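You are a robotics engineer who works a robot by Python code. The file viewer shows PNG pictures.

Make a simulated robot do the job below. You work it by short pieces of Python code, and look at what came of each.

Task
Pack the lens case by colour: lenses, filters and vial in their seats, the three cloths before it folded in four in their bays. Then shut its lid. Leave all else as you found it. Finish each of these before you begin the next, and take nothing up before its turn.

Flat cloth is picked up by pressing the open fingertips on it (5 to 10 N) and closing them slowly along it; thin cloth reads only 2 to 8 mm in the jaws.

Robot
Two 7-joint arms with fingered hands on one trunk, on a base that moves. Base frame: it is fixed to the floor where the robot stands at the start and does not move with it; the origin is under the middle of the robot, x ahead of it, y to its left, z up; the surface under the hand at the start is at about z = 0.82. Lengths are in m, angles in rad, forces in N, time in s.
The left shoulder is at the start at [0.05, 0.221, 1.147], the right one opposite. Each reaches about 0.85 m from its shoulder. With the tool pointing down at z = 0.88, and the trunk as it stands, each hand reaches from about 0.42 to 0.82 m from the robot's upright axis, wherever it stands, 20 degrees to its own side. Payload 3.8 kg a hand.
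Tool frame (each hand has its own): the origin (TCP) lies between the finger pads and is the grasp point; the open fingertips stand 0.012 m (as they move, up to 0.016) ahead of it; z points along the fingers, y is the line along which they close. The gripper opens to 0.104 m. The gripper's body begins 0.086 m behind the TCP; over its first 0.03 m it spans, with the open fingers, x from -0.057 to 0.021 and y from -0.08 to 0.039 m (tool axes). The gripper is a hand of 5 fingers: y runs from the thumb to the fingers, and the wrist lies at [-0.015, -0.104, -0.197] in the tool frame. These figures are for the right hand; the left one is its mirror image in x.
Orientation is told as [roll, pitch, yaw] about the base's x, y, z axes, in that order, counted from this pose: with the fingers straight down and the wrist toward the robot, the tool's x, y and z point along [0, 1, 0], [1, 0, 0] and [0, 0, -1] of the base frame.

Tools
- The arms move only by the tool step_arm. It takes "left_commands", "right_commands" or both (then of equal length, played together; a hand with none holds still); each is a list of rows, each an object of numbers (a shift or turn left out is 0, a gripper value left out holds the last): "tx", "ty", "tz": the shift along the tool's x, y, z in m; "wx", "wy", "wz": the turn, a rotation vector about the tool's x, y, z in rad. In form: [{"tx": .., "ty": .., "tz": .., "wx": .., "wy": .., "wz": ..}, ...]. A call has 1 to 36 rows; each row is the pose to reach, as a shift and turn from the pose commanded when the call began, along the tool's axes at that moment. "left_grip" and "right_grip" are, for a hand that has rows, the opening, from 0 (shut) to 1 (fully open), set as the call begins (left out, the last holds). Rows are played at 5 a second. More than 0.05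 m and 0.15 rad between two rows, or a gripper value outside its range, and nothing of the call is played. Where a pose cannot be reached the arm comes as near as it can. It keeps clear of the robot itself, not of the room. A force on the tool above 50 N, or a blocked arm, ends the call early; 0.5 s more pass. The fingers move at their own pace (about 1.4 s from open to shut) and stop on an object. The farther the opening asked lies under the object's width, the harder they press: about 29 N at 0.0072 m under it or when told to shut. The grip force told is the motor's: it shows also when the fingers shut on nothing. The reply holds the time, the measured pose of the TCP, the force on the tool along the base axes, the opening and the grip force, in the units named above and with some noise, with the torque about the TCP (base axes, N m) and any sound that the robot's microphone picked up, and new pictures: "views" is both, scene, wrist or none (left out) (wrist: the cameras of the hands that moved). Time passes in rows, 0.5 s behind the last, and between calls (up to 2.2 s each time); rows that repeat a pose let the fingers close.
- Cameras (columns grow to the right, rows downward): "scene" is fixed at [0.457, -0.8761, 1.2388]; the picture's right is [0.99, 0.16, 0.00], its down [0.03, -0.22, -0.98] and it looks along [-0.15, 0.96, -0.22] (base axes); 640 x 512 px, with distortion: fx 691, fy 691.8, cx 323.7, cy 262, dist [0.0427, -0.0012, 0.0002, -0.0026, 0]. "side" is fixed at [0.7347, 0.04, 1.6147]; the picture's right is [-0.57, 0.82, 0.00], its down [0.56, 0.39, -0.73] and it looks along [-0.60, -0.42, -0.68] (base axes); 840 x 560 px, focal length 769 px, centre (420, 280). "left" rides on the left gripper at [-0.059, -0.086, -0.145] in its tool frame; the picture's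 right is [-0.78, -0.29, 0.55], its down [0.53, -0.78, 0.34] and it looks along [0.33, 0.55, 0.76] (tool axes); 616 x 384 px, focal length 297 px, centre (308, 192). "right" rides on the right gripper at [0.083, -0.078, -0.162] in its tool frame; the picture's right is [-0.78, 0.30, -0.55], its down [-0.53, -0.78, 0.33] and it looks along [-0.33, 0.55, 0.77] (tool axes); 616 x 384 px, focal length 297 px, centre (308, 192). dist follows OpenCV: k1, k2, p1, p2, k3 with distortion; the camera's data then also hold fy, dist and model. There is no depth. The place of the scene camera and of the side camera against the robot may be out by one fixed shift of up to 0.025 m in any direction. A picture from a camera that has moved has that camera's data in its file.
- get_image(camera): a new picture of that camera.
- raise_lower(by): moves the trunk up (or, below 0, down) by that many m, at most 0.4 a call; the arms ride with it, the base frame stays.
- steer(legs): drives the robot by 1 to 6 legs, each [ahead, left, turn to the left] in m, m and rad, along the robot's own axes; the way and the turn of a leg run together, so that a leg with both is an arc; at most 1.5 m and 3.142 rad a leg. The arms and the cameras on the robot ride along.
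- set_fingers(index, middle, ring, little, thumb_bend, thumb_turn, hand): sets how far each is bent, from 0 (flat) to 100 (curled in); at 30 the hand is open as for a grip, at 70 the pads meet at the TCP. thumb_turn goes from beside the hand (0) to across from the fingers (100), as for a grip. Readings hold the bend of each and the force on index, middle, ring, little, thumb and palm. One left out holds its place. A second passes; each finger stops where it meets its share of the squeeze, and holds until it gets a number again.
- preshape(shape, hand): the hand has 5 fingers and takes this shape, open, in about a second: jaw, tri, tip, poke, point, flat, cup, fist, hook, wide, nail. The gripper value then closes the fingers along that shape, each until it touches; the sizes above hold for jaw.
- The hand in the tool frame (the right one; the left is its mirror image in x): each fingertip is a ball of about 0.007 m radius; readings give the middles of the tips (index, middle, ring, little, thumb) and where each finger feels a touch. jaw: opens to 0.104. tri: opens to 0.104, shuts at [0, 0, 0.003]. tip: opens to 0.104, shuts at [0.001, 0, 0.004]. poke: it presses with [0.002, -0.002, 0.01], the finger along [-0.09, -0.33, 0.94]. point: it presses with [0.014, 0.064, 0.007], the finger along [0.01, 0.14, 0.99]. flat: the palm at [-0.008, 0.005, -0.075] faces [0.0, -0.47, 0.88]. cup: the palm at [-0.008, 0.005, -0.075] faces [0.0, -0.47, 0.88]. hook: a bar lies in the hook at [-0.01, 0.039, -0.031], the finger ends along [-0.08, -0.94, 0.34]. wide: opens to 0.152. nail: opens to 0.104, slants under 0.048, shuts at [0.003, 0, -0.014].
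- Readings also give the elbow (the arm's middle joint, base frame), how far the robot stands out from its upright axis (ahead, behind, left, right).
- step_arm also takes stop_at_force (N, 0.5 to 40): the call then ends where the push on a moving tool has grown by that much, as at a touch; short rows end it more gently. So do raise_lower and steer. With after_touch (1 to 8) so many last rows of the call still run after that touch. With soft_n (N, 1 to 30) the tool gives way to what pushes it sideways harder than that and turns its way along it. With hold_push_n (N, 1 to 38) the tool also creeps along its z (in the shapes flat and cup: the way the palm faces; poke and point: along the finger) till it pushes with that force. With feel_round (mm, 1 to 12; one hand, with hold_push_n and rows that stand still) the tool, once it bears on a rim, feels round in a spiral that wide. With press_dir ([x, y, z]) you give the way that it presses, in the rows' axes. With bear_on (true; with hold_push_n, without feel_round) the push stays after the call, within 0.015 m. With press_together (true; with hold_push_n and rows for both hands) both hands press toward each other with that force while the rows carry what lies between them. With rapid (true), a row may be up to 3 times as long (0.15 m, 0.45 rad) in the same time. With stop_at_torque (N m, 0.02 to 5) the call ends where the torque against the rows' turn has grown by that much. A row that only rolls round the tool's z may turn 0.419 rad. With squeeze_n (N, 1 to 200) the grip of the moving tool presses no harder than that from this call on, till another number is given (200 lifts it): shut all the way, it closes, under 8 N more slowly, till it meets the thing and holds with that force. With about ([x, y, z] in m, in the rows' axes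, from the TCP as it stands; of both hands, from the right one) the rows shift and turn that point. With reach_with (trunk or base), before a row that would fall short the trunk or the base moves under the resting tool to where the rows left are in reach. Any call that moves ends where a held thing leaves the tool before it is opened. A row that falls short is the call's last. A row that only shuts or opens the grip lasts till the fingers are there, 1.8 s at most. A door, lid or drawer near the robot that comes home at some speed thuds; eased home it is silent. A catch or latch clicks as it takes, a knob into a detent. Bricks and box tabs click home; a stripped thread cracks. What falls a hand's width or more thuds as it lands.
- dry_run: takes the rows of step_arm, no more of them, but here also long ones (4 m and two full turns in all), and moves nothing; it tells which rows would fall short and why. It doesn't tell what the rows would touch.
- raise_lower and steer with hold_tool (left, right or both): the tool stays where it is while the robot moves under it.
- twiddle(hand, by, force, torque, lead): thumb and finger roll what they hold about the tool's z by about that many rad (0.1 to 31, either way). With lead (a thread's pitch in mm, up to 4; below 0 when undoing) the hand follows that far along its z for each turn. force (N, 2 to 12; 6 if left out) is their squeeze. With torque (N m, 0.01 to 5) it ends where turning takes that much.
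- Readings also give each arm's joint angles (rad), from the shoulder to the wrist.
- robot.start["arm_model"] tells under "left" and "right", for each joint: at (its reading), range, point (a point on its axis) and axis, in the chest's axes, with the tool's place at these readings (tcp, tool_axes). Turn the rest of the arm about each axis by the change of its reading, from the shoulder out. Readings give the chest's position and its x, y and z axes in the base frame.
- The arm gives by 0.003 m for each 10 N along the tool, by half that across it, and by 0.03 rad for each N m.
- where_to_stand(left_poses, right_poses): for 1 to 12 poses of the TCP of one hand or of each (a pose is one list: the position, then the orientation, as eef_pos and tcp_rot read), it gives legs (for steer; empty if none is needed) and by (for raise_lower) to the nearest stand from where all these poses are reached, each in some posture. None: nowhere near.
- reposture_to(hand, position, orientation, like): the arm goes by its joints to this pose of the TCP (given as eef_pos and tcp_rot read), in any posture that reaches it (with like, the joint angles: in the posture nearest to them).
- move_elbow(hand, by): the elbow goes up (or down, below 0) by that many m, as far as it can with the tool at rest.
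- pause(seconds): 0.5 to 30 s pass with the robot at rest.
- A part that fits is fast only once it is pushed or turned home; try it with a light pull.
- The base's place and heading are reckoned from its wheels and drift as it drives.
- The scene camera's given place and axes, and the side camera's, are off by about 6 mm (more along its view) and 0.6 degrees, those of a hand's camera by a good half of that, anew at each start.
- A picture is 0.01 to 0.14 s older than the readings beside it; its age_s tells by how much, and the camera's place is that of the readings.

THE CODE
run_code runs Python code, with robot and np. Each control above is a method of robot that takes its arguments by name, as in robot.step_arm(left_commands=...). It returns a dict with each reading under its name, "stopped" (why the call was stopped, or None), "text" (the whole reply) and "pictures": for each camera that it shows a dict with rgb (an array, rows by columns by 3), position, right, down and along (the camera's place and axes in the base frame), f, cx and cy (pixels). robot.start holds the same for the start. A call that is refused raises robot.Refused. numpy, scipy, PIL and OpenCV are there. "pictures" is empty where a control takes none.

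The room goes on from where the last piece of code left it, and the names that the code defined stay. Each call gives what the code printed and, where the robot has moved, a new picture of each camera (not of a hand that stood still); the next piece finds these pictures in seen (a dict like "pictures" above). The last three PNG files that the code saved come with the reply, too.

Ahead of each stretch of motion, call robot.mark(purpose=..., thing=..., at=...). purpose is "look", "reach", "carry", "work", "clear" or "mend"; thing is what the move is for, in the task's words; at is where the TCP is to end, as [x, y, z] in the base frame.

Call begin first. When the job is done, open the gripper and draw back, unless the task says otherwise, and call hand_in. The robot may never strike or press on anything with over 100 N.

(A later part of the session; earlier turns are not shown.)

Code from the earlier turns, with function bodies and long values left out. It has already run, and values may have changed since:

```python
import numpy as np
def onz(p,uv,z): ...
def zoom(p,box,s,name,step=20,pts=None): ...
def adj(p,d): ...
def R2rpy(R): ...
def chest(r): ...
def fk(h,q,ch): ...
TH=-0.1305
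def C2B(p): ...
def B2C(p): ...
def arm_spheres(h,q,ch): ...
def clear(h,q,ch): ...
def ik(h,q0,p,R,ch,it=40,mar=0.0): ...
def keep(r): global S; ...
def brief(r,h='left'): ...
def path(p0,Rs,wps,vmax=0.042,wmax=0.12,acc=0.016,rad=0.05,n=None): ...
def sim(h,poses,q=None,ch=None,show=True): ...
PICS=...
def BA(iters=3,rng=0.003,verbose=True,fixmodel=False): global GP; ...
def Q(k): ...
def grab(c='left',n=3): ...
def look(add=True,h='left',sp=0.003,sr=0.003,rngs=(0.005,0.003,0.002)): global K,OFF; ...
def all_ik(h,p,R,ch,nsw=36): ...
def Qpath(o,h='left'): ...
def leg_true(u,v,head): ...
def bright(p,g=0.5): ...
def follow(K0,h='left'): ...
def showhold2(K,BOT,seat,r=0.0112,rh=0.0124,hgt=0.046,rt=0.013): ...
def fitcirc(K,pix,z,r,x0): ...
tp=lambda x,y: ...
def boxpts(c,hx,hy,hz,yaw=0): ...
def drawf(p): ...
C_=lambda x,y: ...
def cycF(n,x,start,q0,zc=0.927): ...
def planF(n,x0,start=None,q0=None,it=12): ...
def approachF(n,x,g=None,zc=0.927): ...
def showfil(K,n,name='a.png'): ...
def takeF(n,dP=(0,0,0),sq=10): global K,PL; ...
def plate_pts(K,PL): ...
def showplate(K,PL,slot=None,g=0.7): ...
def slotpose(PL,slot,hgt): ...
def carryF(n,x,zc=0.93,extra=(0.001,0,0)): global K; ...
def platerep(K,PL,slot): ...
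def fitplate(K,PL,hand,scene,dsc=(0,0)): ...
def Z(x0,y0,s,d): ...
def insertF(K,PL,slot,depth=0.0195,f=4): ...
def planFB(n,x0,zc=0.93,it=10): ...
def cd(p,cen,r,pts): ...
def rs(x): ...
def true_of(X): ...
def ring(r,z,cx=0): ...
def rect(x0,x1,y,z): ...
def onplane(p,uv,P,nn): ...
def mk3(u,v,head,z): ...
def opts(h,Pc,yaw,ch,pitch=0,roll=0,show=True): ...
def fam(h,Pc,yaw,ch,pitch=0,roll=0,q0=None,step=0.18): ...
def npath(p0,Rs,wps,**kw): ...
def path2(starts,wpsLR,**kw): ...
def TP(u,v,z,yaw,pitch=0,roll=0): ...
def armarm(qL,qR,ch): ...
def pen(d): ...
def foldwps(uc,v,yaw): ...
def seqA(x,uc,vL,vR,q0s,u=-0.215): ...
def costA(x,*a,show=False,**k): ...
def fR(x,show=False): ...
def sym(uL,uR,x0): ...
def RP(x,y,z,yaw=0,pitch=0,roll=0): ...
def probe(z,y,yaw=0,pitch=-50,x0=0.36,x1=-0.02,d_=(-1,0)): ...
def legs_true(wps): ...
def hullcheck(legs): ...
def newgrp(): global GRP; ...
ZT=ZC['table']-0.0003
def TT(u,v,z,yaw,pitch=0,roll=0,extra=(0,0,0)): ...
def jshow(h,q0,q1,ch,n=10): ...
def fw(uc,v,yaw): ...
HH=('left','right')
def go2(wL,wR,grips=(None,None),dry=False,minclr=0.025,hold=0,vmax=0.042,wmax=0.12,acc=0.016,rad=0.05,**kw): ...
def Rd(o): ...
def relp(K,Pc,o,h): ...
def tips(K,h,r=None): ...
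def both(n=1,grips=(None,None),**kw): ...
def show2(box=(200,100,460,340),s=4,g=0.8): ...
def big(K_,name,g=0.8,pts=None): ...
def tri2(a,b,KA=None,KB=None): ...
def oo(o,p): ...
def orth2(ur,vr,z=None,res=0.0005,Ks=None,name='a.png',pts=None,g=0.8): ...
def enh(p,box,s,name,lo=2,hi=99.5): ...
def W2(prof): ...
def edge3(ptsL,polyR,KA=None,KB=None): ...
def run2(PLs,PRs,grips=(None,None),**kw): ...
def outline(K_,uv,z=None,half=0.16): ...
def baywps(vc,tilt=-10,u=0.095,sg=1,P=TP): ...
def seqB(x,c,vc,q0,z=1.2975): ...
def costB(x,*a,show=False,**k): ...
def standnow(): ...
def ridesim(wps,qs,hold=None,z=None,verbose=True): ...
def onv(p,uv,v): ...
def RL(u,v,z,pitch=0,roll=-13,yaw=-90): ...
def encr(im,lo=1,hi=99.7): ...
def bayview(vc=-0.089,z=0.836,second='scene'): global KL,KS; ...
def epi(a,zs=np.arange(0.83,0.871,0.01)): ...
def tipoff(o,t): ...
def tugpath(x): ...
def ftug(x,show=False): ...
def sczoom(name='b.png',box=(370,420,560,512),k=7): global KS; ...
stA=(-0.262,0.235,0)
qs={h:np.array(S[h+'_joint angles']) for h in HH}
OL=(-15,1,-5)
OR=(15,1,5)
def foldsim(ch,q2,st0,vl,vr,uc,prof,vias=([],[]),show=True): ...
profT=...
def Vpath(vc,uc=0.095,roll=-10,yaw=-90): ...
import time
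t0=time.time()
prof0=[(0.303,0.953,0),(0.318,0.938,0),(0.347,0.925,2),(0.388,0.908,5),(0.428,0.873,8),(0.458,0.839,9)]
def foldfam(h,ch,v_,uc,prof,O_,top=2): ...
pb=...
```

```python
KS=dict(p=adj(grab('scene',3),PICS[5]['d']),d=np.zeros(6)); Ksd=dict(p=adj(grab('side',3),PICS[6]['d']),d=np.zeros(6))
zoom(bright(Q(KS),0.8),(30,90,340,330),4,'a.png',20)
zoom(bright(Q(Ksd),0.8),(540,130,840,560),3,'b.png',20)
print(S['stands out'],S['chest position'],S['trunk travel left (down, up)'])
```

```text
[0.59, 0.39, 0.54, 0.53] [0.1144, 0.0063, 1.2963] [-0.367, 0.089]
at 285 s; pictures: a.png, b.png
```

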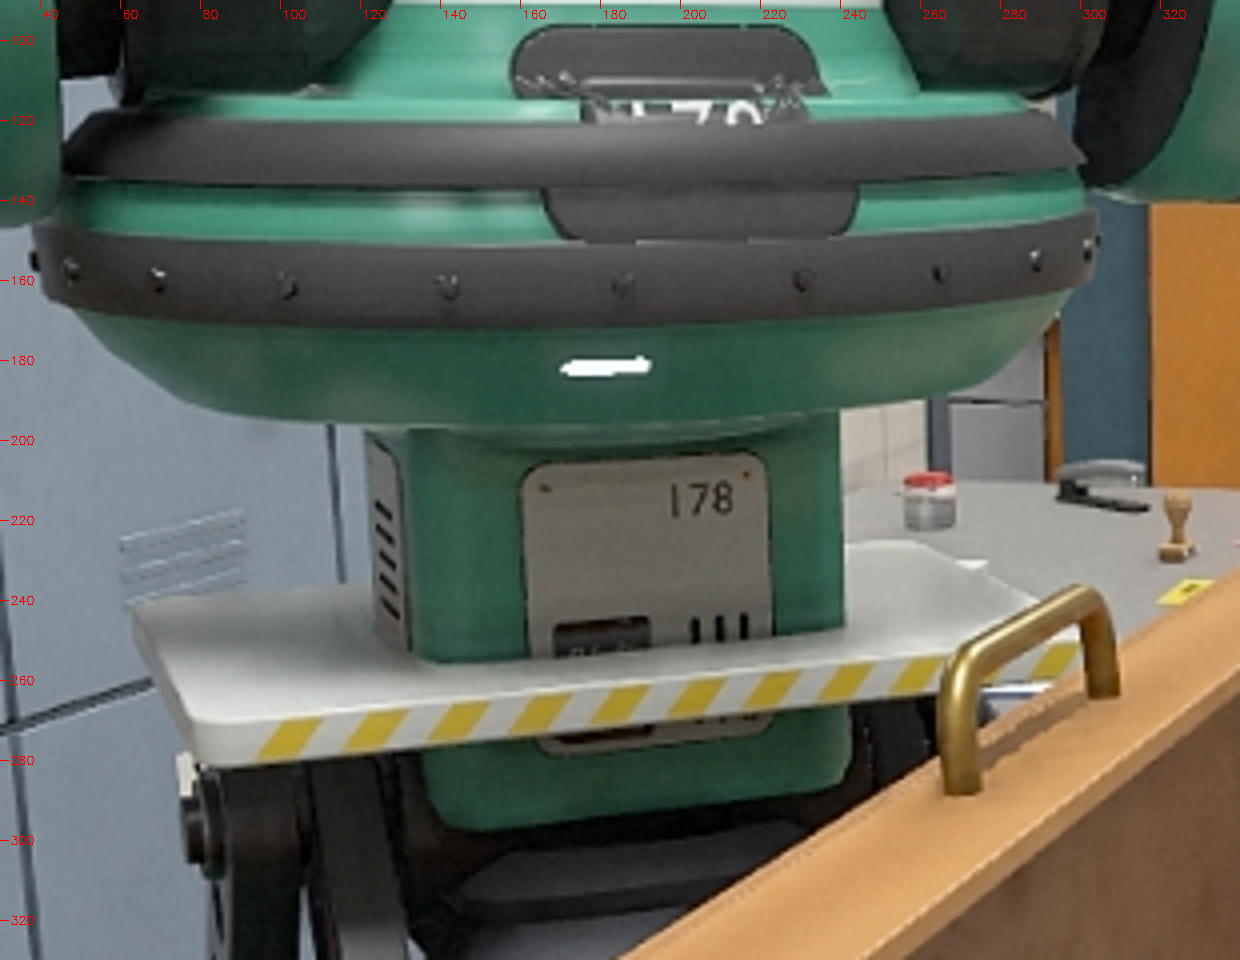

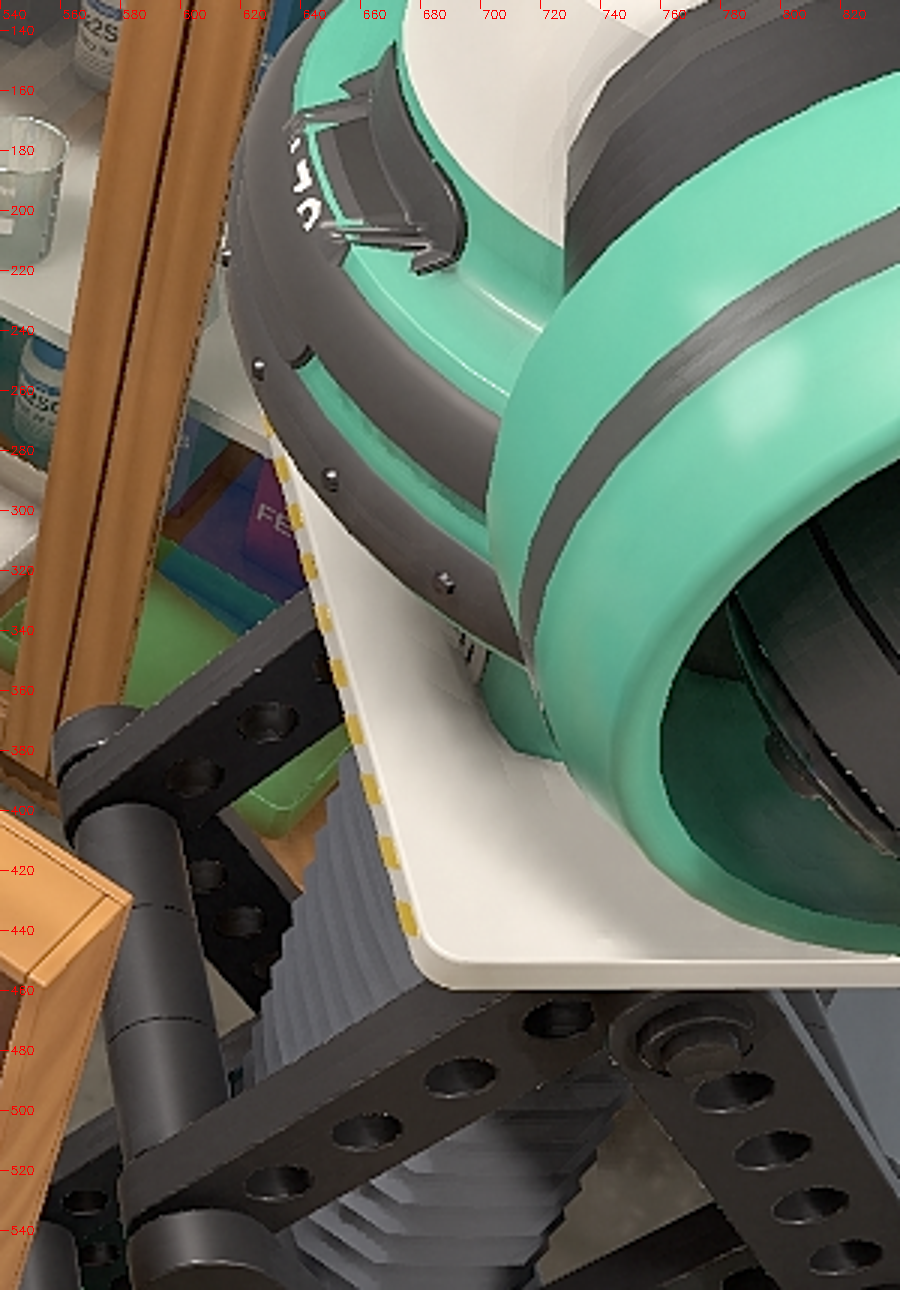

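```python
st=standnow(); h_=np.radians(st[2]); Rr=np.array([[np.cos(h_),np.sin(h_)],[-np.sin(h_),np.cos(h_)]])
def inrob(P): return np.r_[Rr@(P[:2]-st[:2]),P[2]].round(3)
P,e=tri2((683,448),(303,246),Ksd,KS); print(P,e,inrob(P))
for z in (1.03,1.05): print(z,inrob(B2C(onz(Q(KS),(78,271),z))),inrob(B2C(onz(Q(Ksd),(683,448),z))))
for z in (0.8,0.85,0.9): print('knee',z,inrob(B2C(onz(Q(Ksd),(560,375),z))),inrob(B2C(onz(Q(Ksd),(583,545),z))))
for z in (1.19,1.21): print('disc',z,[inrob(B2C(onz(Q(Ksd),px,z))) for px in [(615,215),(626,253),(650,289),(688,324)]])
```

```text
[-0.1337  0.0572  1.062 ] 5.6 [0.069 0.14  1.062]
1.03 [-0.072 -0.128  1.03 ] [0.058 0.121 1.03 ]
1.05 [ 0.022 -0.136  1.05 ] [0.066 0.135 1.05 ]
knee 0.8 [ 0.107 -0.158  0.8  ] [0.111 0.092 0.8  ]
knee 0.85 [ 0.118 -0.116  0.85 ] [0.122 0.119 0.85 ]
knee 0.9 [ 0.129 -0.073  0.9  ] [0.133 0.146 0.9  ]
disc 1.19 [array([ 0.123, -0.014,  1.19 ]), array([0.123, 0.037, 1.19 ]), array([0.112, 0.081, 1.19 ]), array([0.091, 0.12 , 1.19 ])]
disc 1.21 [array([0.131, 0.011, 1.21 ]), array([0.131, 0.06 , 1.21 ]), array([0.12 , 0.102, 1.21 ]), array([0.1  , 0.139, 1.21 ])]
at 285 s; pictures: none, as the robot has not moved
```

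```python
chA=mk3(*stA,1.296)
qa=np.array(S['left_joint angles']); qb,e=ik('left',[1.25,0.62,-1.25,1.4,1.0,-0.98,0.55],*TP(0.35,0.345,1.02,*OL),chA); print(qb.round(2),e)
for s in np.linspace(0,1,9):
    q=qa+(qb-qa)*s; f=fk('left',q,chA); Sp=arm_spheres('left',q,chA); print(round(s,2),B2C(f[0]).round(2),B2C(f[2][3]).round(2),'low %.2f'%(Sp[:,2]-Sp[:,3]).min(),'aa %.2f'%armarm(q,qs['right'],chA))
```

```text
[ 1.23  0.64 -1.26  1.45  0.98 -0.99  0.6 ] 1.358021616446033e-06
0.0 [0.03 0.54 0.94] [-0.35  0.7   1.19] low 0.95 aa 0.53
0.12 [0.06 0.52 0.92] [-0.33  0.69  1.15] low 0.93 aa 0.52
0.25 [0.09 0.48 0.91] [-0.29  0.68  1.11] low 0.92 aa 0.50
0.38 [0.13 0.44 0.91] [-0.24  0.67  1.09] low 0.91 aa 0.46
0.5 [0.17 0.4  0.92] [-0.19  0.66  1.09] low 0.91 aa 0.40
0.62 [0.21 0.36 0.93] [-0.13  0.65  1.1 ] low 0.92 aa 0.34
0.75 [0.25 0.34 0.95] [-0.08  0.63  1.12] low 0.94 aa 0.28
0.88 [0.3  0.33 0.98] [-0.04  0.62  1.16] low 0.98 aa 0.24
1.0 [0.35 0.35 1.02] [-0.    0.61  1.21] low 1.03 aa 0.20
at 285 s; pictures: none, as the robot has not moved
```

```python
lg=legs_true([(-0.29,0.12,-15),stA]); hullcheck(lg); print(np.round(lg,3))
robot.mark(purpose='reach',thing='teal cloth',at=[float(x) for x in C2B([0.405,0.345,0.835])])
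r=keep(robot.steer(legs=[[float(a) for a in l] for l in lg])); print(r['stopped'],r['robot x, y, heading']); newgrp(); print(standnow()); brief(r,'left'); brief(r,'right')
```

```text
table clr [0.015 0.013 0.016 0.025 0.039 0.055 0.054 0.054 0.057 0.06 ] min 0.013 legs 0.007 end [-0.262  0.235] -0.0
[[-0.061  0.088  0.573]
 [ 0.013  0.118  0.262]]
stopped in leg 2: the robot was blocked (the scanner: something stands in the base's way); the commanded pose is now the measured one [0.1765, 0.1864, -0.165]
[-0.25713445  0.21397507 -2.91734088]
t 291.6 stop stopped in leg 2: the robot was blocked (the scanner: something stands in the base's way); the commanded pose is now the measured one | uvz [0.0361 0.5181 0.9444] rot [-0.143, -0.26, -1.035] F [-0.2, -0.5, -0.1] w 0.0217 g 0.0
   q [-0.92, 0.955, 0.572, 2.089, 1.918, -0.908, -1.107] elbow [-0.342  0.692  1.184] lid clr 0.414(0) chest [0.1505, 0.1935, 1.2964]
t 291.6 stop stopped in leg 2: the robot was blocked (the scanner: something stands in the base's way); the commanded pose is now the measured one | uvz [ 0.26   -0.0234  1.1949] rot [-0.002, 0.002, -0.166] F [0.5, 0.2, 0.4] w 0.0333 g 0.1
   q [2.1, 1.012, -1.901, 1.848, 1.363, -1.168, 0.89] elbow [-0.101 -0.24   1.374] lid clr 0.172(11) chest [0.1505, 0.1935, 1.2964]
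at 292 s; pictures: scene, right, left, side
```

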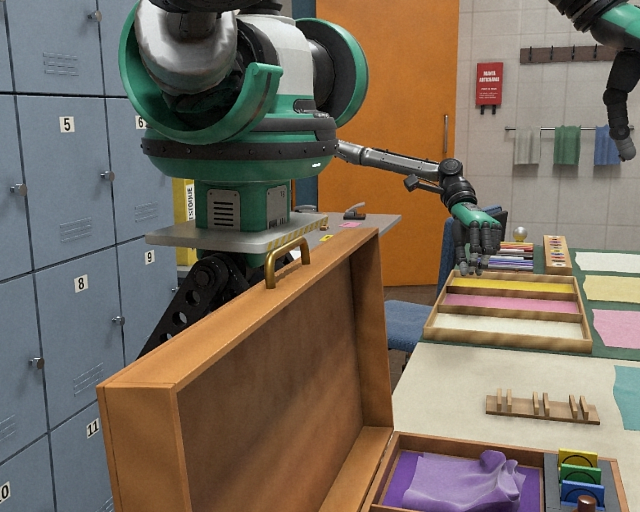

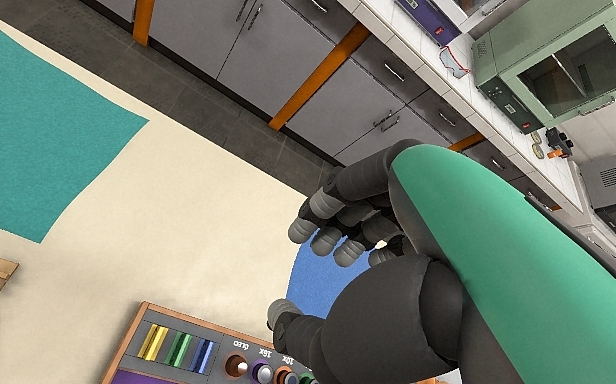

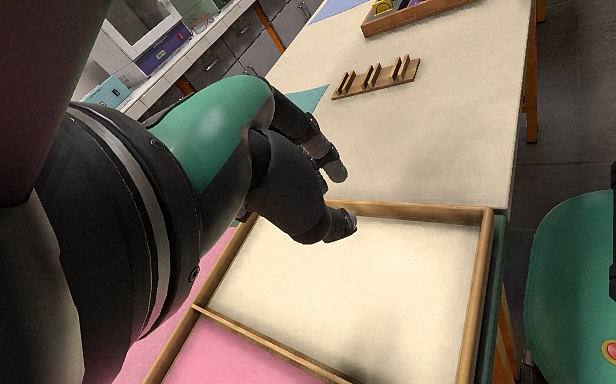

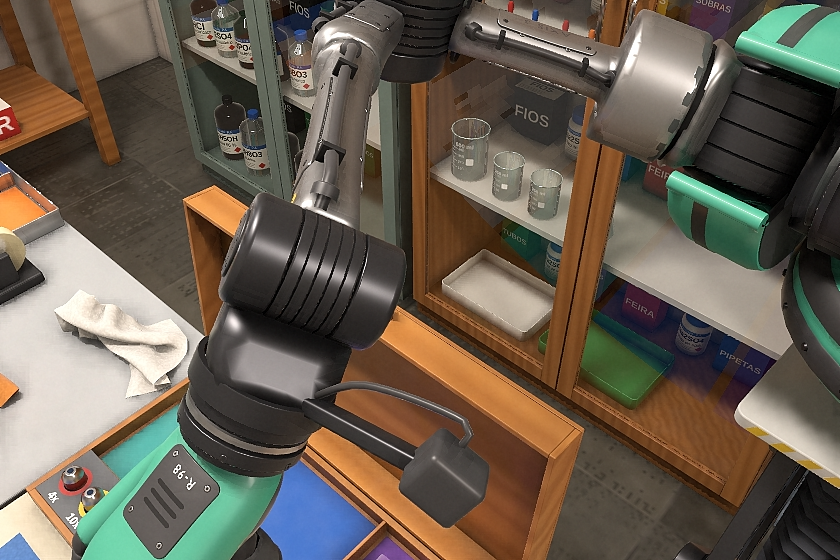

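```python
KR=look(True,'right',sp=0.008,sr=0.006,rngs=(0.010,0.005,0.003,0.002))
try:
    KL=look(True,'left',sp=0.008,sr=0.006,rngs=(0.010,0.005,0.003,0.002))
except Exception as e: print(e)
BA(1,0.002,False); print(standnow())
orth2((0.22,0.58),(0.08,0.44),res=0.0005,Ks=(KR,KS))
```

```text
pnp n 105 med res 0.10 px d [  3.4 -14.1  -5.9   8.8  -7.3 -25. ] sd [1.7 1.2 0.7 2.3 3.4 0.8]
true tcp [ 0.2597 -0.0367  1.193 ] true-told [ -0.2 -13.4  -1.9] tool z in case [-4.0e-04  9.9e-03 -1.0e+00]
pnp n 12 med res 0.09 px d [ 6.4 -5.7  5.2 -7.5  6.8 -0.3] sd [2.  7.9 4.  5.4 5.7 4.6]
true tcp [0.0445 0.5107 0.9455] true-told [ 8.4 -7.4  1.1] tool z in case [ 0.0414 -0.2894 -0.9563]
[-0.25581639  0.21180484 -2.91535146]
at 292 s; pictures: a.png
```

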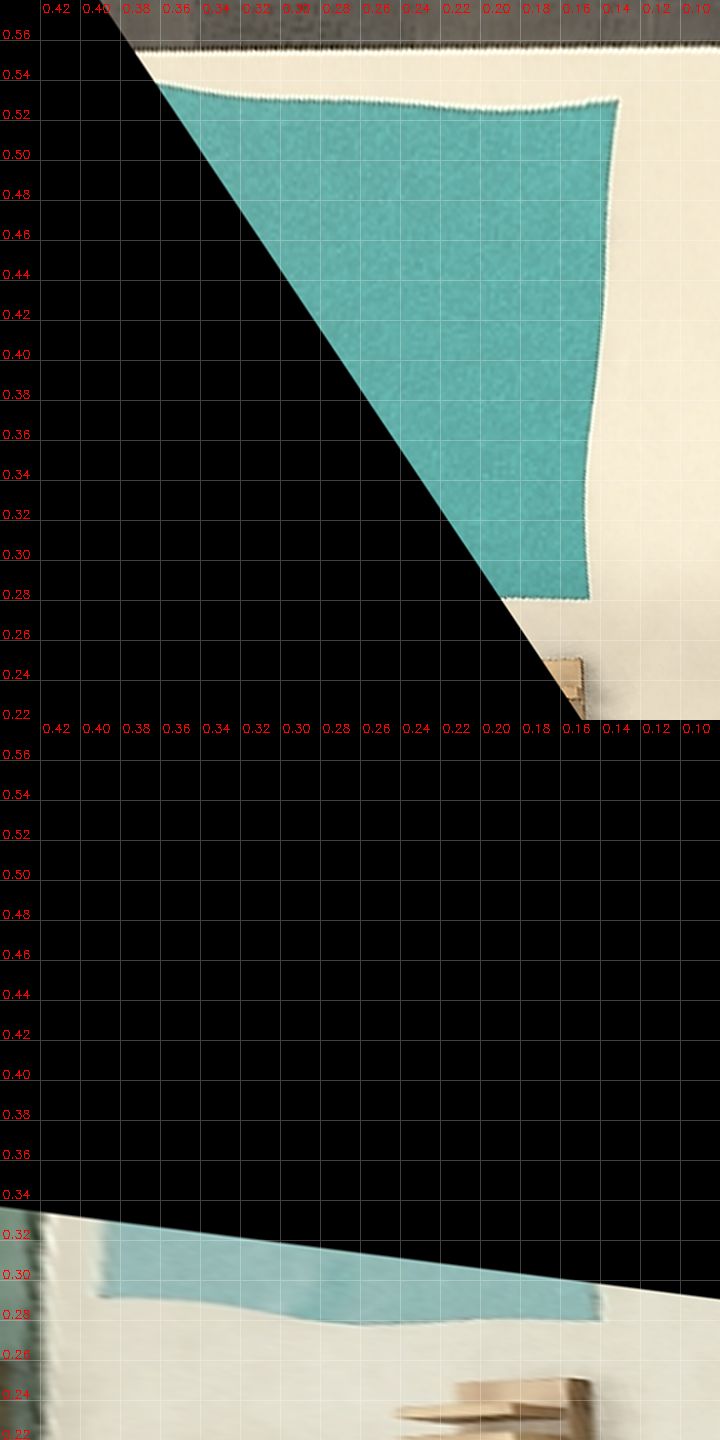

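```python
st=standnow(); chn=chest(S)
chl=mk3(*(B2C(np.r_[S['robot x, y, heading'][:2],0])[:2]),np.degrees(S['robot x, y, heading'][2]-TH),1.25)
print(B2C(chn[0]),B2C(mk3(*st,1.296)[0]))
ch=mk3(*st,1.25)
profT=[(u-0.022,z,p) for u,z,p in prof0]
_=foldfam('left',ch,0.361,0.416,profT,OL,5); _=foldfam('right',ch,0.165,0.406,profT,OR,4)
qb,e=ik('left',[1.25,0.62,-1.25,1.4,1.0,-0.98,0.55],*TP(0.36,0.361,1.02,*OL),mk3(*st,1.296)); print(qb.round(2),e)
qq={'left':qb,'right':np.array(S['right_joint angles'])}
s0={h:fk(h,qq[h],ch)[:2] for h in HH}
res=foldsim(ch,qq,s0,0.361,0.165,0.41,profT)
```

```text
[-0.28623112  0.22052793  1.2964    ] [-0.27375075  0.21271817  1.296     ]
   left 1.49 err clr 0.350 [ 1.05  0.67 -0.92  1.41  0.92 -1.08  0.4 ] [ 0.95  0.47 -0.98  0.96  0.89 -0.6   0.2 ]
   left 1.49 err clr 0.350 [ 1.14  0.71 -1.06  1.41  0.98 -1.02  0.44] [ 1.02  0.51 -1.12  0.96  0.95 -0.55  0.27]
   left 1.49 err clr 0.350 [ 0.74  0.2  -0.17  1.41  0.4  -1.38 -0.02] [ 0.73  0.14 -0.17  0.96  0.46 -0.82 -0.22]
   left 1.49 err clr 0.350 [ 0.97  0.61 -0.78  1.41  0.84 -1.14  0.34] [ 0.9   0.43 -0.83  0.96  0.82 -0.64  0.14]
   left 1.49 err clr 0.350 [ 0.84  0.47 -0.52  1.41  0.68 -1.25  0.22] [ 0.8   0.33 -0.56  0.96  0.68 -0.72 -0.  ]
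   right 0.81 q6 clr 0.027 [ 1.81  0.32 -2.09  1.26  1.43 -0.6   0.86] [ 1.42  0.05 -2.14  0.63  1.56 -0.27  0.58]
   right 0.65 clr clr 0.019 [ 1.73  0.36 -1.96  1.26  1.34 -0.68  0.83] [ 1.39  0.07 -2.02  0.63  1.44 -0.31  0.57]
   right 0.65 q6 clr 0.034 [ 1.88  0.27 -2.22  1.26  1.53 -0.53  0.87] [ 1.46  0.03 -2.26  0.63  1.68 -0.24  0.57]
   right 0.38 clr clr 0.012 [ 1.64  0.38 -1.83  1.26  1.25 -0.75  0.8 ] [ 1.34  0.09 -1.88  0.63  1.33 -0.35  0.54]
[ 1.2   0.8  -1.23  1.5   1.04 -0.97  0.55] 7.755185025306969e-07
left 6 {'clr': 8.46, 'q6': 1.48, 'lim': 3.77, 'elb': 2.86, 'dq': 2.51, 'err': 1.5} [ 1.1   0.54 -1.27  1.01  1.06 -0.67  0.33] [0.02 0.55 1.12]
left 19 {'clr': 7.8, 'q6': 1.11, 'lim': 3.73, 'elb': 2.7, 'dq': 2.4, 'err': 1.49} [ 1.09  0.53 -1.28  0.96  1.02 -0.5   0.34] [0.02 0.54 1.11]
right 12 {'clr': 0.4, 'q6': 1.11, 'lim': 2.02, 'elb': 1.78, 'dq': 1.74, 'err': 1.49} [ 1.37  0.1  -1.88  0.68  1.43 -0.5   0.49] [ 0.04 -0.03  1.16]
right 19 {'clr': 0.35, 'q6': 0.73, 'lim': 1.92, 'elb': 1.59, 'dq': 1.74, 'err': 1.49} [ 1.37  0.08 -1.96  0.63  1.39 -0.33  0.56] [ 0.04 -0.02  1.16]
armarm 0.02929530934375593 0.04182760433039677
at 292 s; pictures: none, as the robot has not moved
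```

```python
pt,Rt=TT(0.365,0.361,1.02,*OL)
robot.mark(purpose='reach',thing='teal cloth',at=[float(x) for x in C2B([0.416,0.361,0.835])])
r=keep(robot.reposture_to(hand='left',position=[float(x) for x in pt],orientation=[float(x) for x in R2rpy(Rt)],like=[1.2,0.78,-1.23,1.48,1.04,-0.97,0.55])); brief(r,'left')
r=keep(robot.raise_lower(by=-0.042)); brief(r,'left'); brief(r,'right'); print(r['left_shape'],r['right_shape'])
KL=look(True,'left',sp=0.006,sr=0.005,rngs=(0.008,0.004,0.002)); KR=look(True,'right',sp=0.006,sr=0.005,rngs=(0.008,0.004,0.002))
orth2((0.24,0.58),(0.08,0.44),res=0.0005)
```

```text
t 295.8 stop None | uvz [0.3593 0.3761 1.02  ] rot [-0.089, -0.014, -0.379] F [-0.3, -0.4, -0.3] w 0.0217 g 0.0
   q [1.168, 0.742, -1.18, 1.426, 1.038, -0.979, 0.49] elbow [-0.015  0.61   1.209] lid clr 0.412(47) chest [0.1508, 0.1934, 1.2961]
t 296.9 stop None | uvz [0.3592 0.3762 0.9788] rot [-0.085, -0.017, -0.377] F [-0.1, -0.4, 0.0] w 0.0217 g 0.1
   q [0.911, 0.613, -0.738, 1.466, 0.813, -1.175, 0.356] elbow [-0.022  0.585  1.106] lid clr 0.396(0) chest [0.1571, 0.1924, 1.2534]
t 296.9 stop None | uvz [ 0.2598 -0.0241  1.1543] rot [-0.003, -0.003, -0.164] F [0.3, 0.2, 0.3] w 0.0333 g 0.0
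   q [1.422, 0.995, -1.045, 1.878, 1.1, -1.497, 0.78] elbow [-0.074 -0.238  1.231] lid clr 0.027(11) chest [0.1571, 0.1924, 1.2534]
tri jaw
pnp n 41 med res 0.09 px d [  1.6 -15.1   3.7  -5.   -0.3  -4.6] sd [1.4 1.6 1.1 3.8 3.8 2.4]
true tcp [0.3649 0.361  0.9776] true-told [  5.7 -15.2  -1.2] tool z in case [-0.0067 -0.0851 -0.9963]
pnp n 112 med res 0.08 px d [  3.7 -14.4  -6.3   0.7  -7.7 -26.8] sd [1.3 0.9 0.6 1.7 2.6 0.8]
true tcp [ 0.2599 -0.0391  1.1529] true-told [  0.  -15.   -1.4] tool z in case [ 0.0056 -0.0015 -1.    ]
at 297 s; pictures: scene, right, left, side, a.png
```

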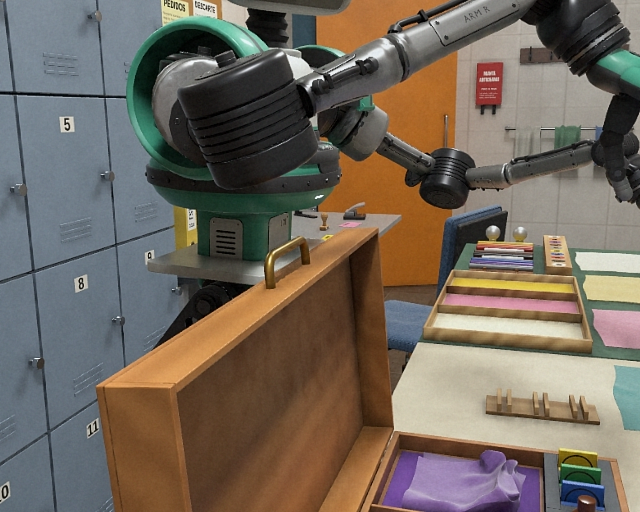

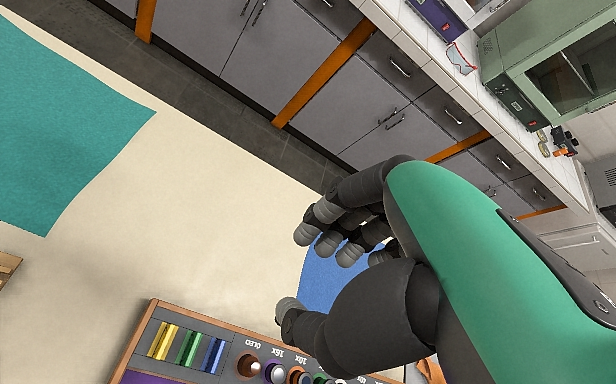

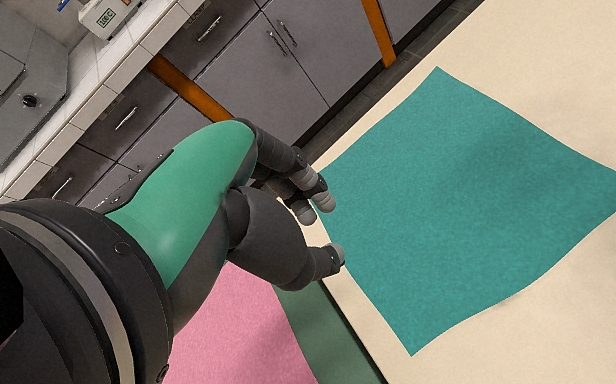

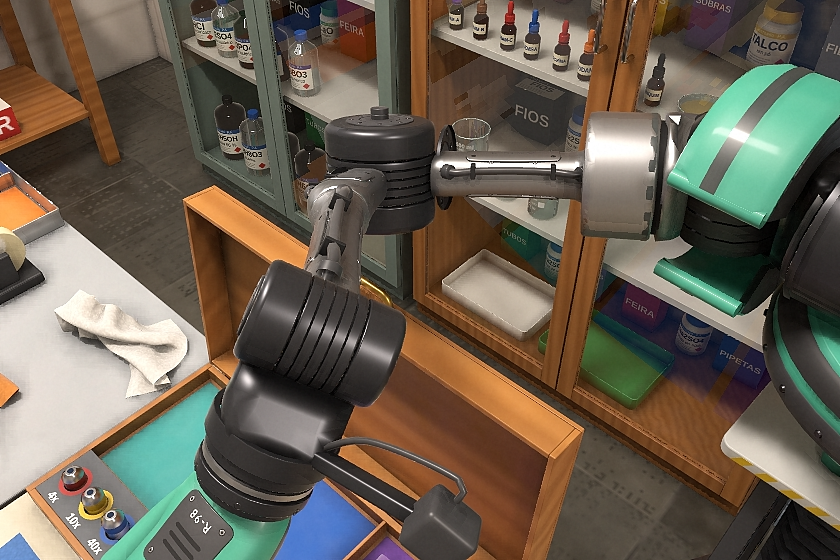

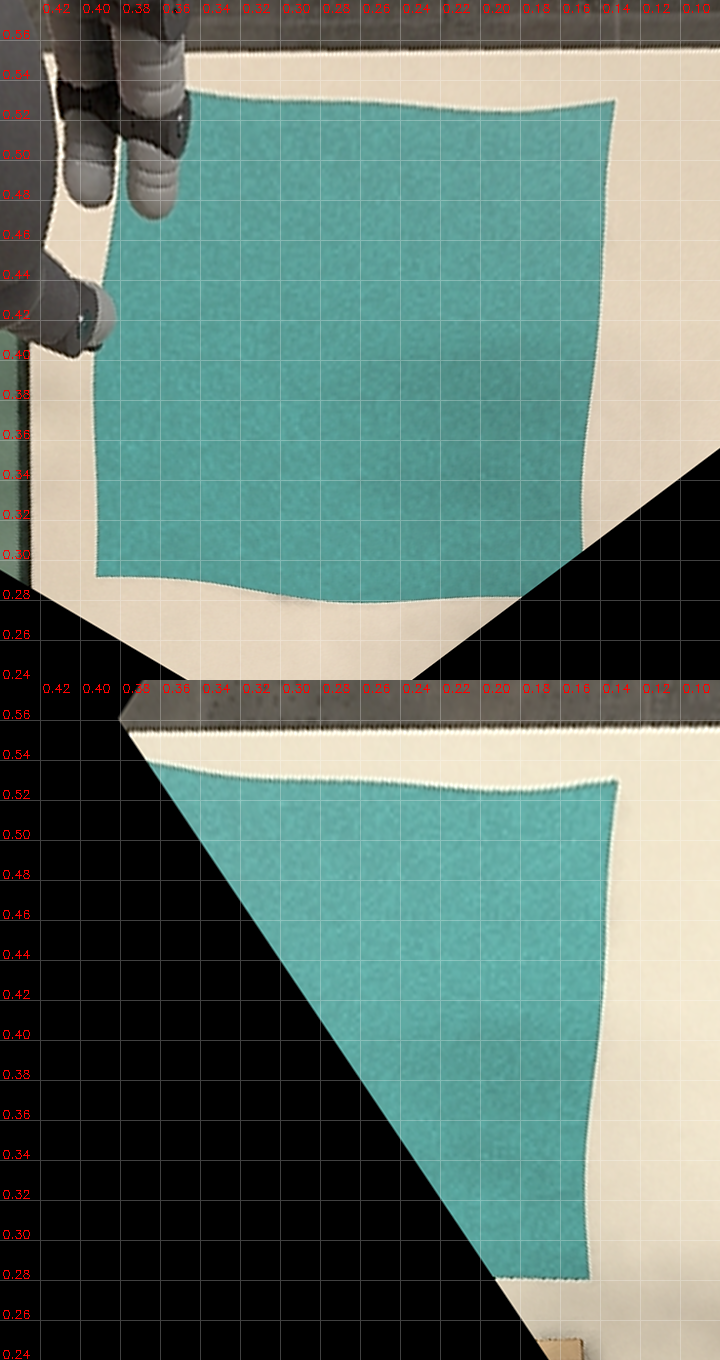

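```python
BA(1,0.002,False); st=standnow(); cht=mk3(*st,S['chest position'][2]); print(st)
OL=(-17,1,-4); OR=(11,1,5)
qa=np.array(S['right_joint angles']); 
for like in ([1.85,0.30,-2.15,1.26,1.48,-0.57,0.86],):
    qb,e=ik('right',like,*TP(0.375,0.163,0.965,*OR),cht); print(qb.round(2),e)
    for s in np.linspace(0,1,11):
        q=qa+(qb-qa)*s; f=fk('right',q,cht); print(round(s,2),B2C(f[0]).round(2),B2C(f[2][3]).round(2),'clr %.3f %d'%clear('right',q,cht),'aa %.3f'%armarm(np.array(S['left_joint angles']),q,cht))
qq={'left':np.array(S['left_joint angles']),'right':qb}; s0={h:fk(h,qq[h],cht)[:2] for h in HH}
res=foldsim(cht,qq,s0,0.365,0.165,0.41,profT)
```

```text
[-0.25566881  0.21237242 -3.0339685 ]
[ 1.85  0.28 -2.19  1.27  1.41 -0.58  1.01] 6.837231100689335e-06
0.0 [ 0.27 -0.04  1.14] [-0.07 -0.25  1.23] clr 0.021 11 aa 0.258
0.1 [ 0.28 -0.    1.12] [-0.05 -0.24  1.23] clr 0.020 11 aa 0.226
0.2 [0.29 0.03 1.1 ] [-0.04 -0.22  1.23] clr 0.023 11 aa 0.194
0.3 [0.3  0.07 1.07] [-0.02 -0.21  1.24] clr 0.029 11 aa 0.162
0.4 [0.31 0.09 1.05] [-0.01 -0.19  1.24] clr 0.039 11 aa 0.132
0.5 [0.32 0.12 1.03] [ 0.01 -0.17  1.25] clr 0.053 11 aa 0.103
0.6 [0.32 0.14 1.01] [ 0.02 -0.16  1.26] clr 0.068 11 aa 0.077
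0.7 [0.33 0.15 0.99] [ 0.03 -0.14  1.26] clr 0.085 11 aa 0.054
0.8 [0.34 0.16 0.98] [ 0.03 -0.12  1.27] clr 0.104 11 aa 0.037
0.9 [0.36 0.16 0.97] [ 0.04 -0.1   1.28] clr 0.121 11 aa 0.026
1.0 [0.37 0.16 0.97] [ 0.04 -0.08  1.29] clr 0.132 0 aa 0.021
left 6 {'clr': 8.49, 'q6': 1.81, 'lim': 3.33, 'elb': 2.8, 'dq': 2.43, 'err': 1.49} [ 0.89  0.43 -0.8   0.99  0.82 -0.81  0.1 ] [0.01 0.52 1.08]
left 19 {'clr': 7.85, 'q6': 1.43, 'lim': 3.28, 'elb': 2.63, 'dq': 2.35, 'err': 1.49} [ 0.88  0.42 -0.79  0.94  0.84 -0.64  0.04] [0.   0.52 1.08]
right 6 {'clr': 0.79, 'q6': 0.96, 'lim': 1.48, 'elb': 1.79, 'dq': 1.99, 'err': 1.5} [ 1.45  0.05 -2.14  0.69  1.55 -0.43  0.67] [ 0.05 -0.01  1.18]
right 19 {'clr': 0.77, 'q6': 0.59, 'lim': 1.02, 'elb': 1.6, 'dq': 1.57, 'err': 1.49} [ 1.45  0.01 -2.27  0.63  1.46 -0.26  0.85] [ 0.05 -0.    1.18]
armarm 0.0276999755204855 0.038846926916281485
at 297 s; pictures: none, as the robot has not moved
```

```python
pt,Rt=relp(KR,[0.375,0.160,0.968],OR,'right')
robot.mark(purpose='reach',thing='teal cloth',at=[float(x) for x in C2B([0.404,0.165,0.835])])
r=keep(robot.reposture_to(hand='right',position=[float(x) for x in pt],orientation=[float(x) for x in R2rpy(Rt)],like=[1.85,0.28,-2.17,1.27,1.41,-0.58,1.0])); brief(r,'right')
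KR=look(True,'right',sp=0.005,sr=0.004,rngs=(0.006,0.003,0.002)); KL=follow(KL)
wL=[relp(KL,[0.4155,0.365,0.875],OL,'left'),relp(KL,[0.4155,0.365,0.8345],OL,'left')]; wR=[relp(KR,[0.404,0.165,0.875],OR,'right'),relp(KR,[0.404,0.165,0.8345],OR,'right')]
o=go2(wL,wR,dry=True,vmax=0.035,acc=0.012)
```

```text
t 299.1 stop None | uvz [0.3705 0.1768 0.9684] rot [0.091, -0.014, 0.08] F [0.1, -0.1, 0.3] w 0.0333 g 0.1
   q [1.761, 0.307, -2.089, 1.227, 1.391, -0.625, 0.925] elbow [ 0.036 -0.075  1.279] lid clr 0.117(11) chest [0.1577, 0.1923, 1.2543]
pnp n 36 med res 0.07 px d [  8.1 -14.7  -5.8   5.8  -3.9 -28.3] sd [1.2 1.6 0.8 4.2 3.7 2.4]
true tcp [0.3747 0.1609 0.9671] true-told [  4.2 -16.   -1.3] tool z in case [-0.0041  0.0966 -0.9953]
left {'clr': 8.8, 'q6': 1.74, 'lim': 3.06, 'elb': 2.33, 'dq': 1.96, 'err': 1.49} rows 7 [ 0.92  0.36 -0.8   0.85  0.85 -0.78  0.03]
right {'clr': 0.52, 'q6': 1.02, 'lim': 1.86, 'elb': 1.71, 'dq': 2.24, 'err': 1.49} rows 7 [ 1.39  0.06 -2.06  0.66  1.5  -0.46  0.62]
arm-arm 0.025 ['every row is in reach']
at 299 s; pictures: scene, right, side
```

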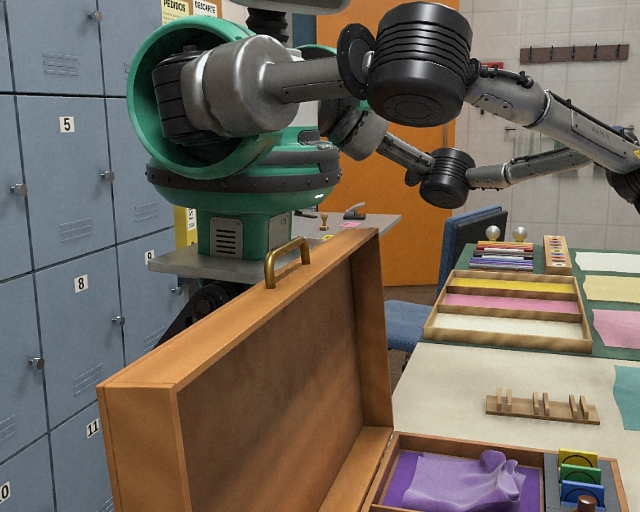

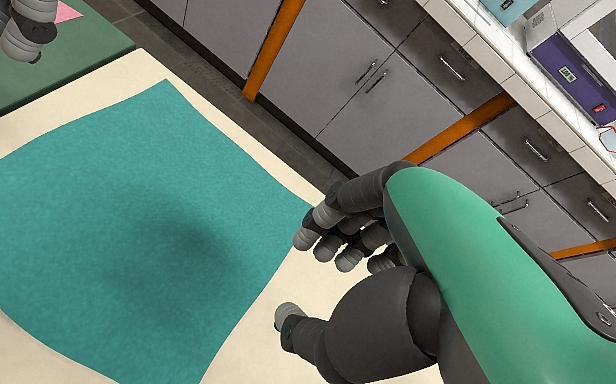

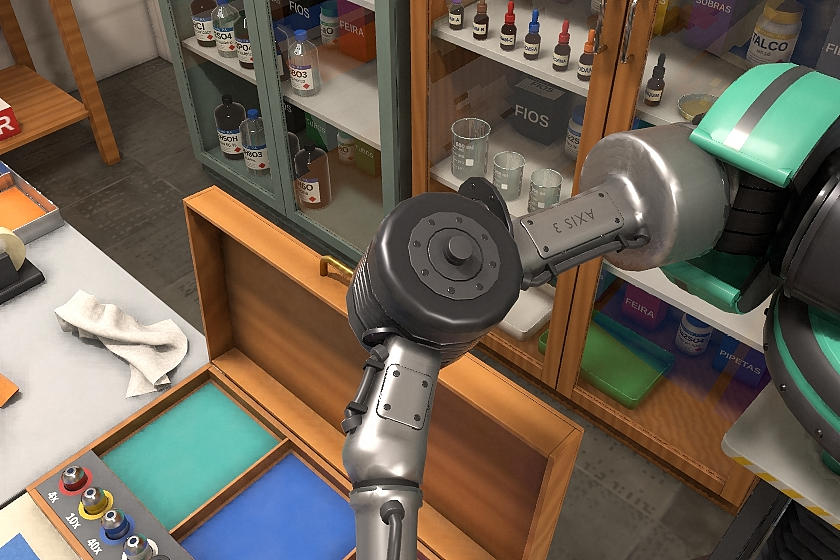

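```python
print(B2C(onz(Q(KR),(165,78),ZT+0.003)).round(4))
r=go2(wL,wR,grips=(0.38,0.38),vmax=0.035,acc=0.012,minclr=0.018)
KL=follow(KL); KR=follow(KR,'right'); print(tips(KL,'left').round(4)); print(tips(KR,'right').round(4))
```

```text
[0.5398 0.379  0.8216]
t 300.9 stop None | uvz [0.41   0.3811 0.8357] rot [-0.072, -0.017, -0.408] F [-0.3, -0.4, -0.2] w 0.0392 g 0.1
   q [0.916, 0.358, -0.784, 0.85, 0.84, -0.792, 0.023] elbow [-0.002  0.516  1.088] lid clr 0.396(0) chest [0.1578, 0.1922, 1.2543]
t 300.9 stop None | uvz [0.4002 0.1805 0.8348] rot [0.086, -0.018, 0.084] F [0.4, 0.1, -0.2] w 0.0395 g 0.0
   q [1.374, 0.072, -1.998, 0.66, 1.456, -0.475, 0.611] elbow [ 0.034 -0.005  1.17 ] lid clr 0.019(11) chest [0.1578, 0.1922, 1.2543]
[[0.4387 0.3485 0.8315]
 [0.4448 0.3651 0.8299]
 [0.4166 0.3942 0.8877]
 [0.4194 0.4073 0.8942]
 [0.3891 0.3735 0.8318]]
[[0.4296 0.176  0.8301]
 [0.4332 0.1595 0.8294]
 [0.4385 0.1441 0.8307]
 [0.4413 0.127  0.8425]
 [0.379  0.159  0.8297]]
at 301 s; pictures: scene, right, left, side
```

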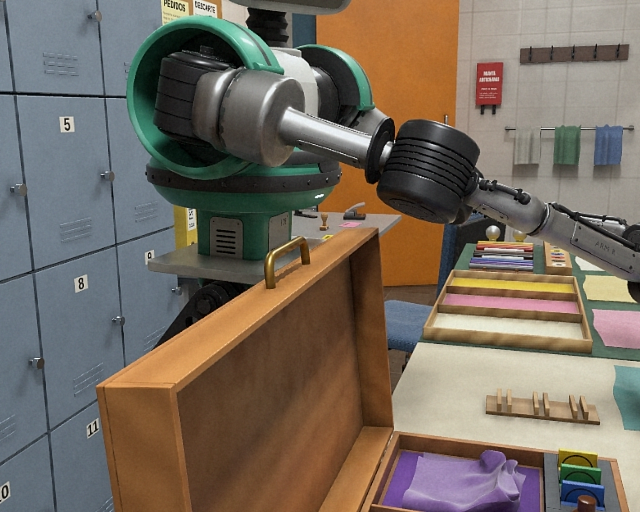

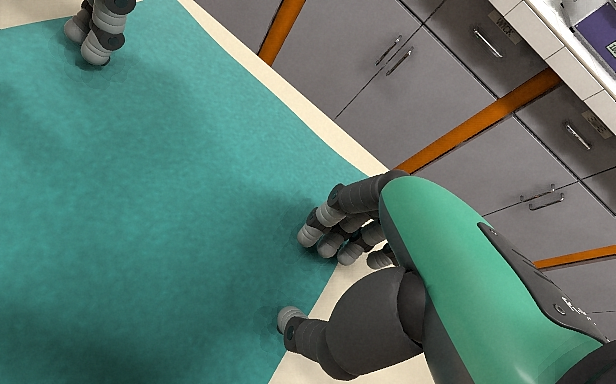

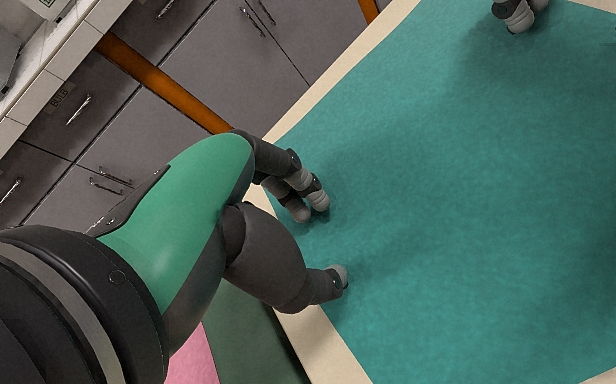

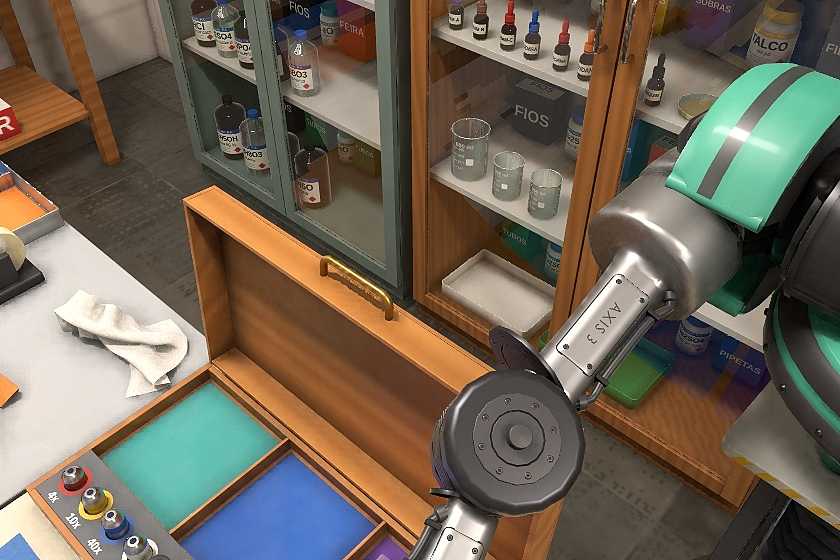

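```python
robot.mark(purpose='work',thing='teal cloth',at=[float(x) for x in S['left_eef_pos']])
r=both(5,hold_push_n=7)
r=both(7,grips=(0,0),hold_push_n=7,squeeze_n=7)
KL=follow(KL); KR=follow(KR,'right'); print(B2C(KL['tool'][0]).round(4),B2C(KR['tool'][0]).round(4))
```

```text
t 302.4 stop None | uvz [0.4104 0.3798 0.8298] rot [-0.071, -0.019, -0.407] F [0.0, 0.0, 7.3] w 0.0392 g 0.0
   q [0.922, 0.337, -0.782, 0.803, 0.843, -0.771, 0.002] elbow [1.000e-03 5.090e-01 1.088e+00] lid clr 0.397(0) chest [0.1555, 0.1925, 1.2545]
   tips [[-0.0089, 0.0266, 0.0044], [0.0089, 0.0276, 0.0048], [0.0243, -0.007, -0.0548], [0.0371, -0.0081, -0.0623], [0.0005, -0.0281, 0.0026]] ff [0.0, 0.0, 0.1, 0.1, 0.0, 0.0]
t 302.4 stop None | uvz [0.4007 0.1813 0.8312] rot [0.084, -0.021, 0.082] F [0.5, -0.8, 8.8] w 0.0388 g 0.1
   q [1.351, 0.051, -1.981, 0.609, 1.47, -0.469, 0.572] elbow [3.300e-02 1.000e-03 1.164e+00] lid clr 0.012(11) chest [0.1555, 0.1925, 1.2545]
   tips [[0.0061, 0.0264, 0.0045], [-0.0114, 0.0258, 0.0044], [-0.0267, 0.029, 0.001], [-0.0429, 0.0287, -0.0124], [-0.0008, -0.0265, 0.0033]] ff [0.0, 0.0, 0.0, 0.0, 0.0, 0.0]
t 304.3 stop None | uvz [0.4106 0.379  0.8312] rot [-0.072, -0.025, -0.408] F [1.3, -1.1, 6.9] w 0.0 g 5.2
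   q [0.92, 0.34, -0.782, 0.813, 0.841, -0.77, 0.005] elbow [0.    0.51  1.087] lid clr 0.397(0) chest [0.1557, 0.1926, 1.2545]
   tips [[-0.0097, 0.0019, 0.0042], [0.0081, 0.0056, 0.0055], [0.0243, -0.007, -0.0548], [0.0371, -0.0081, -0.0623], [0.0001, -0.0091, 0.0039]] ff [0.0, 1.8, 0.0, 0.0, 0.0, 0.0]
t 304.3 stop None | uvz [0.4006 0.1826 0.832 ] rot [0.086, -0.024, 0.084] F [0.9, 0.9, 9.3] w 0.0 g 0.0
   q [1.354, 0.054, -1.983, 0.621, 1.461, -0.466, 0.585] elbow [ 0.034 -0.     1.165] lid clr 0.013(11) chest [0.1557, 0.1926, 1.2545]
   tips [[0.0059, 0.0059, 0.005], [-0.0107, 0.006, 0.0039], [-0.0274, 0.0, 0.0001], [-0.0435, 0.003, -0.012], [0.0011, -0.0077, 0.0048]] ff [0.0, 0.0, 0.0, 0.0, 0.1, 0.1]
[0.4165 0.363  0.8304] [0.4054 0.1666 0.8307]
at 304 s; pictures: scene, right, left, side
```

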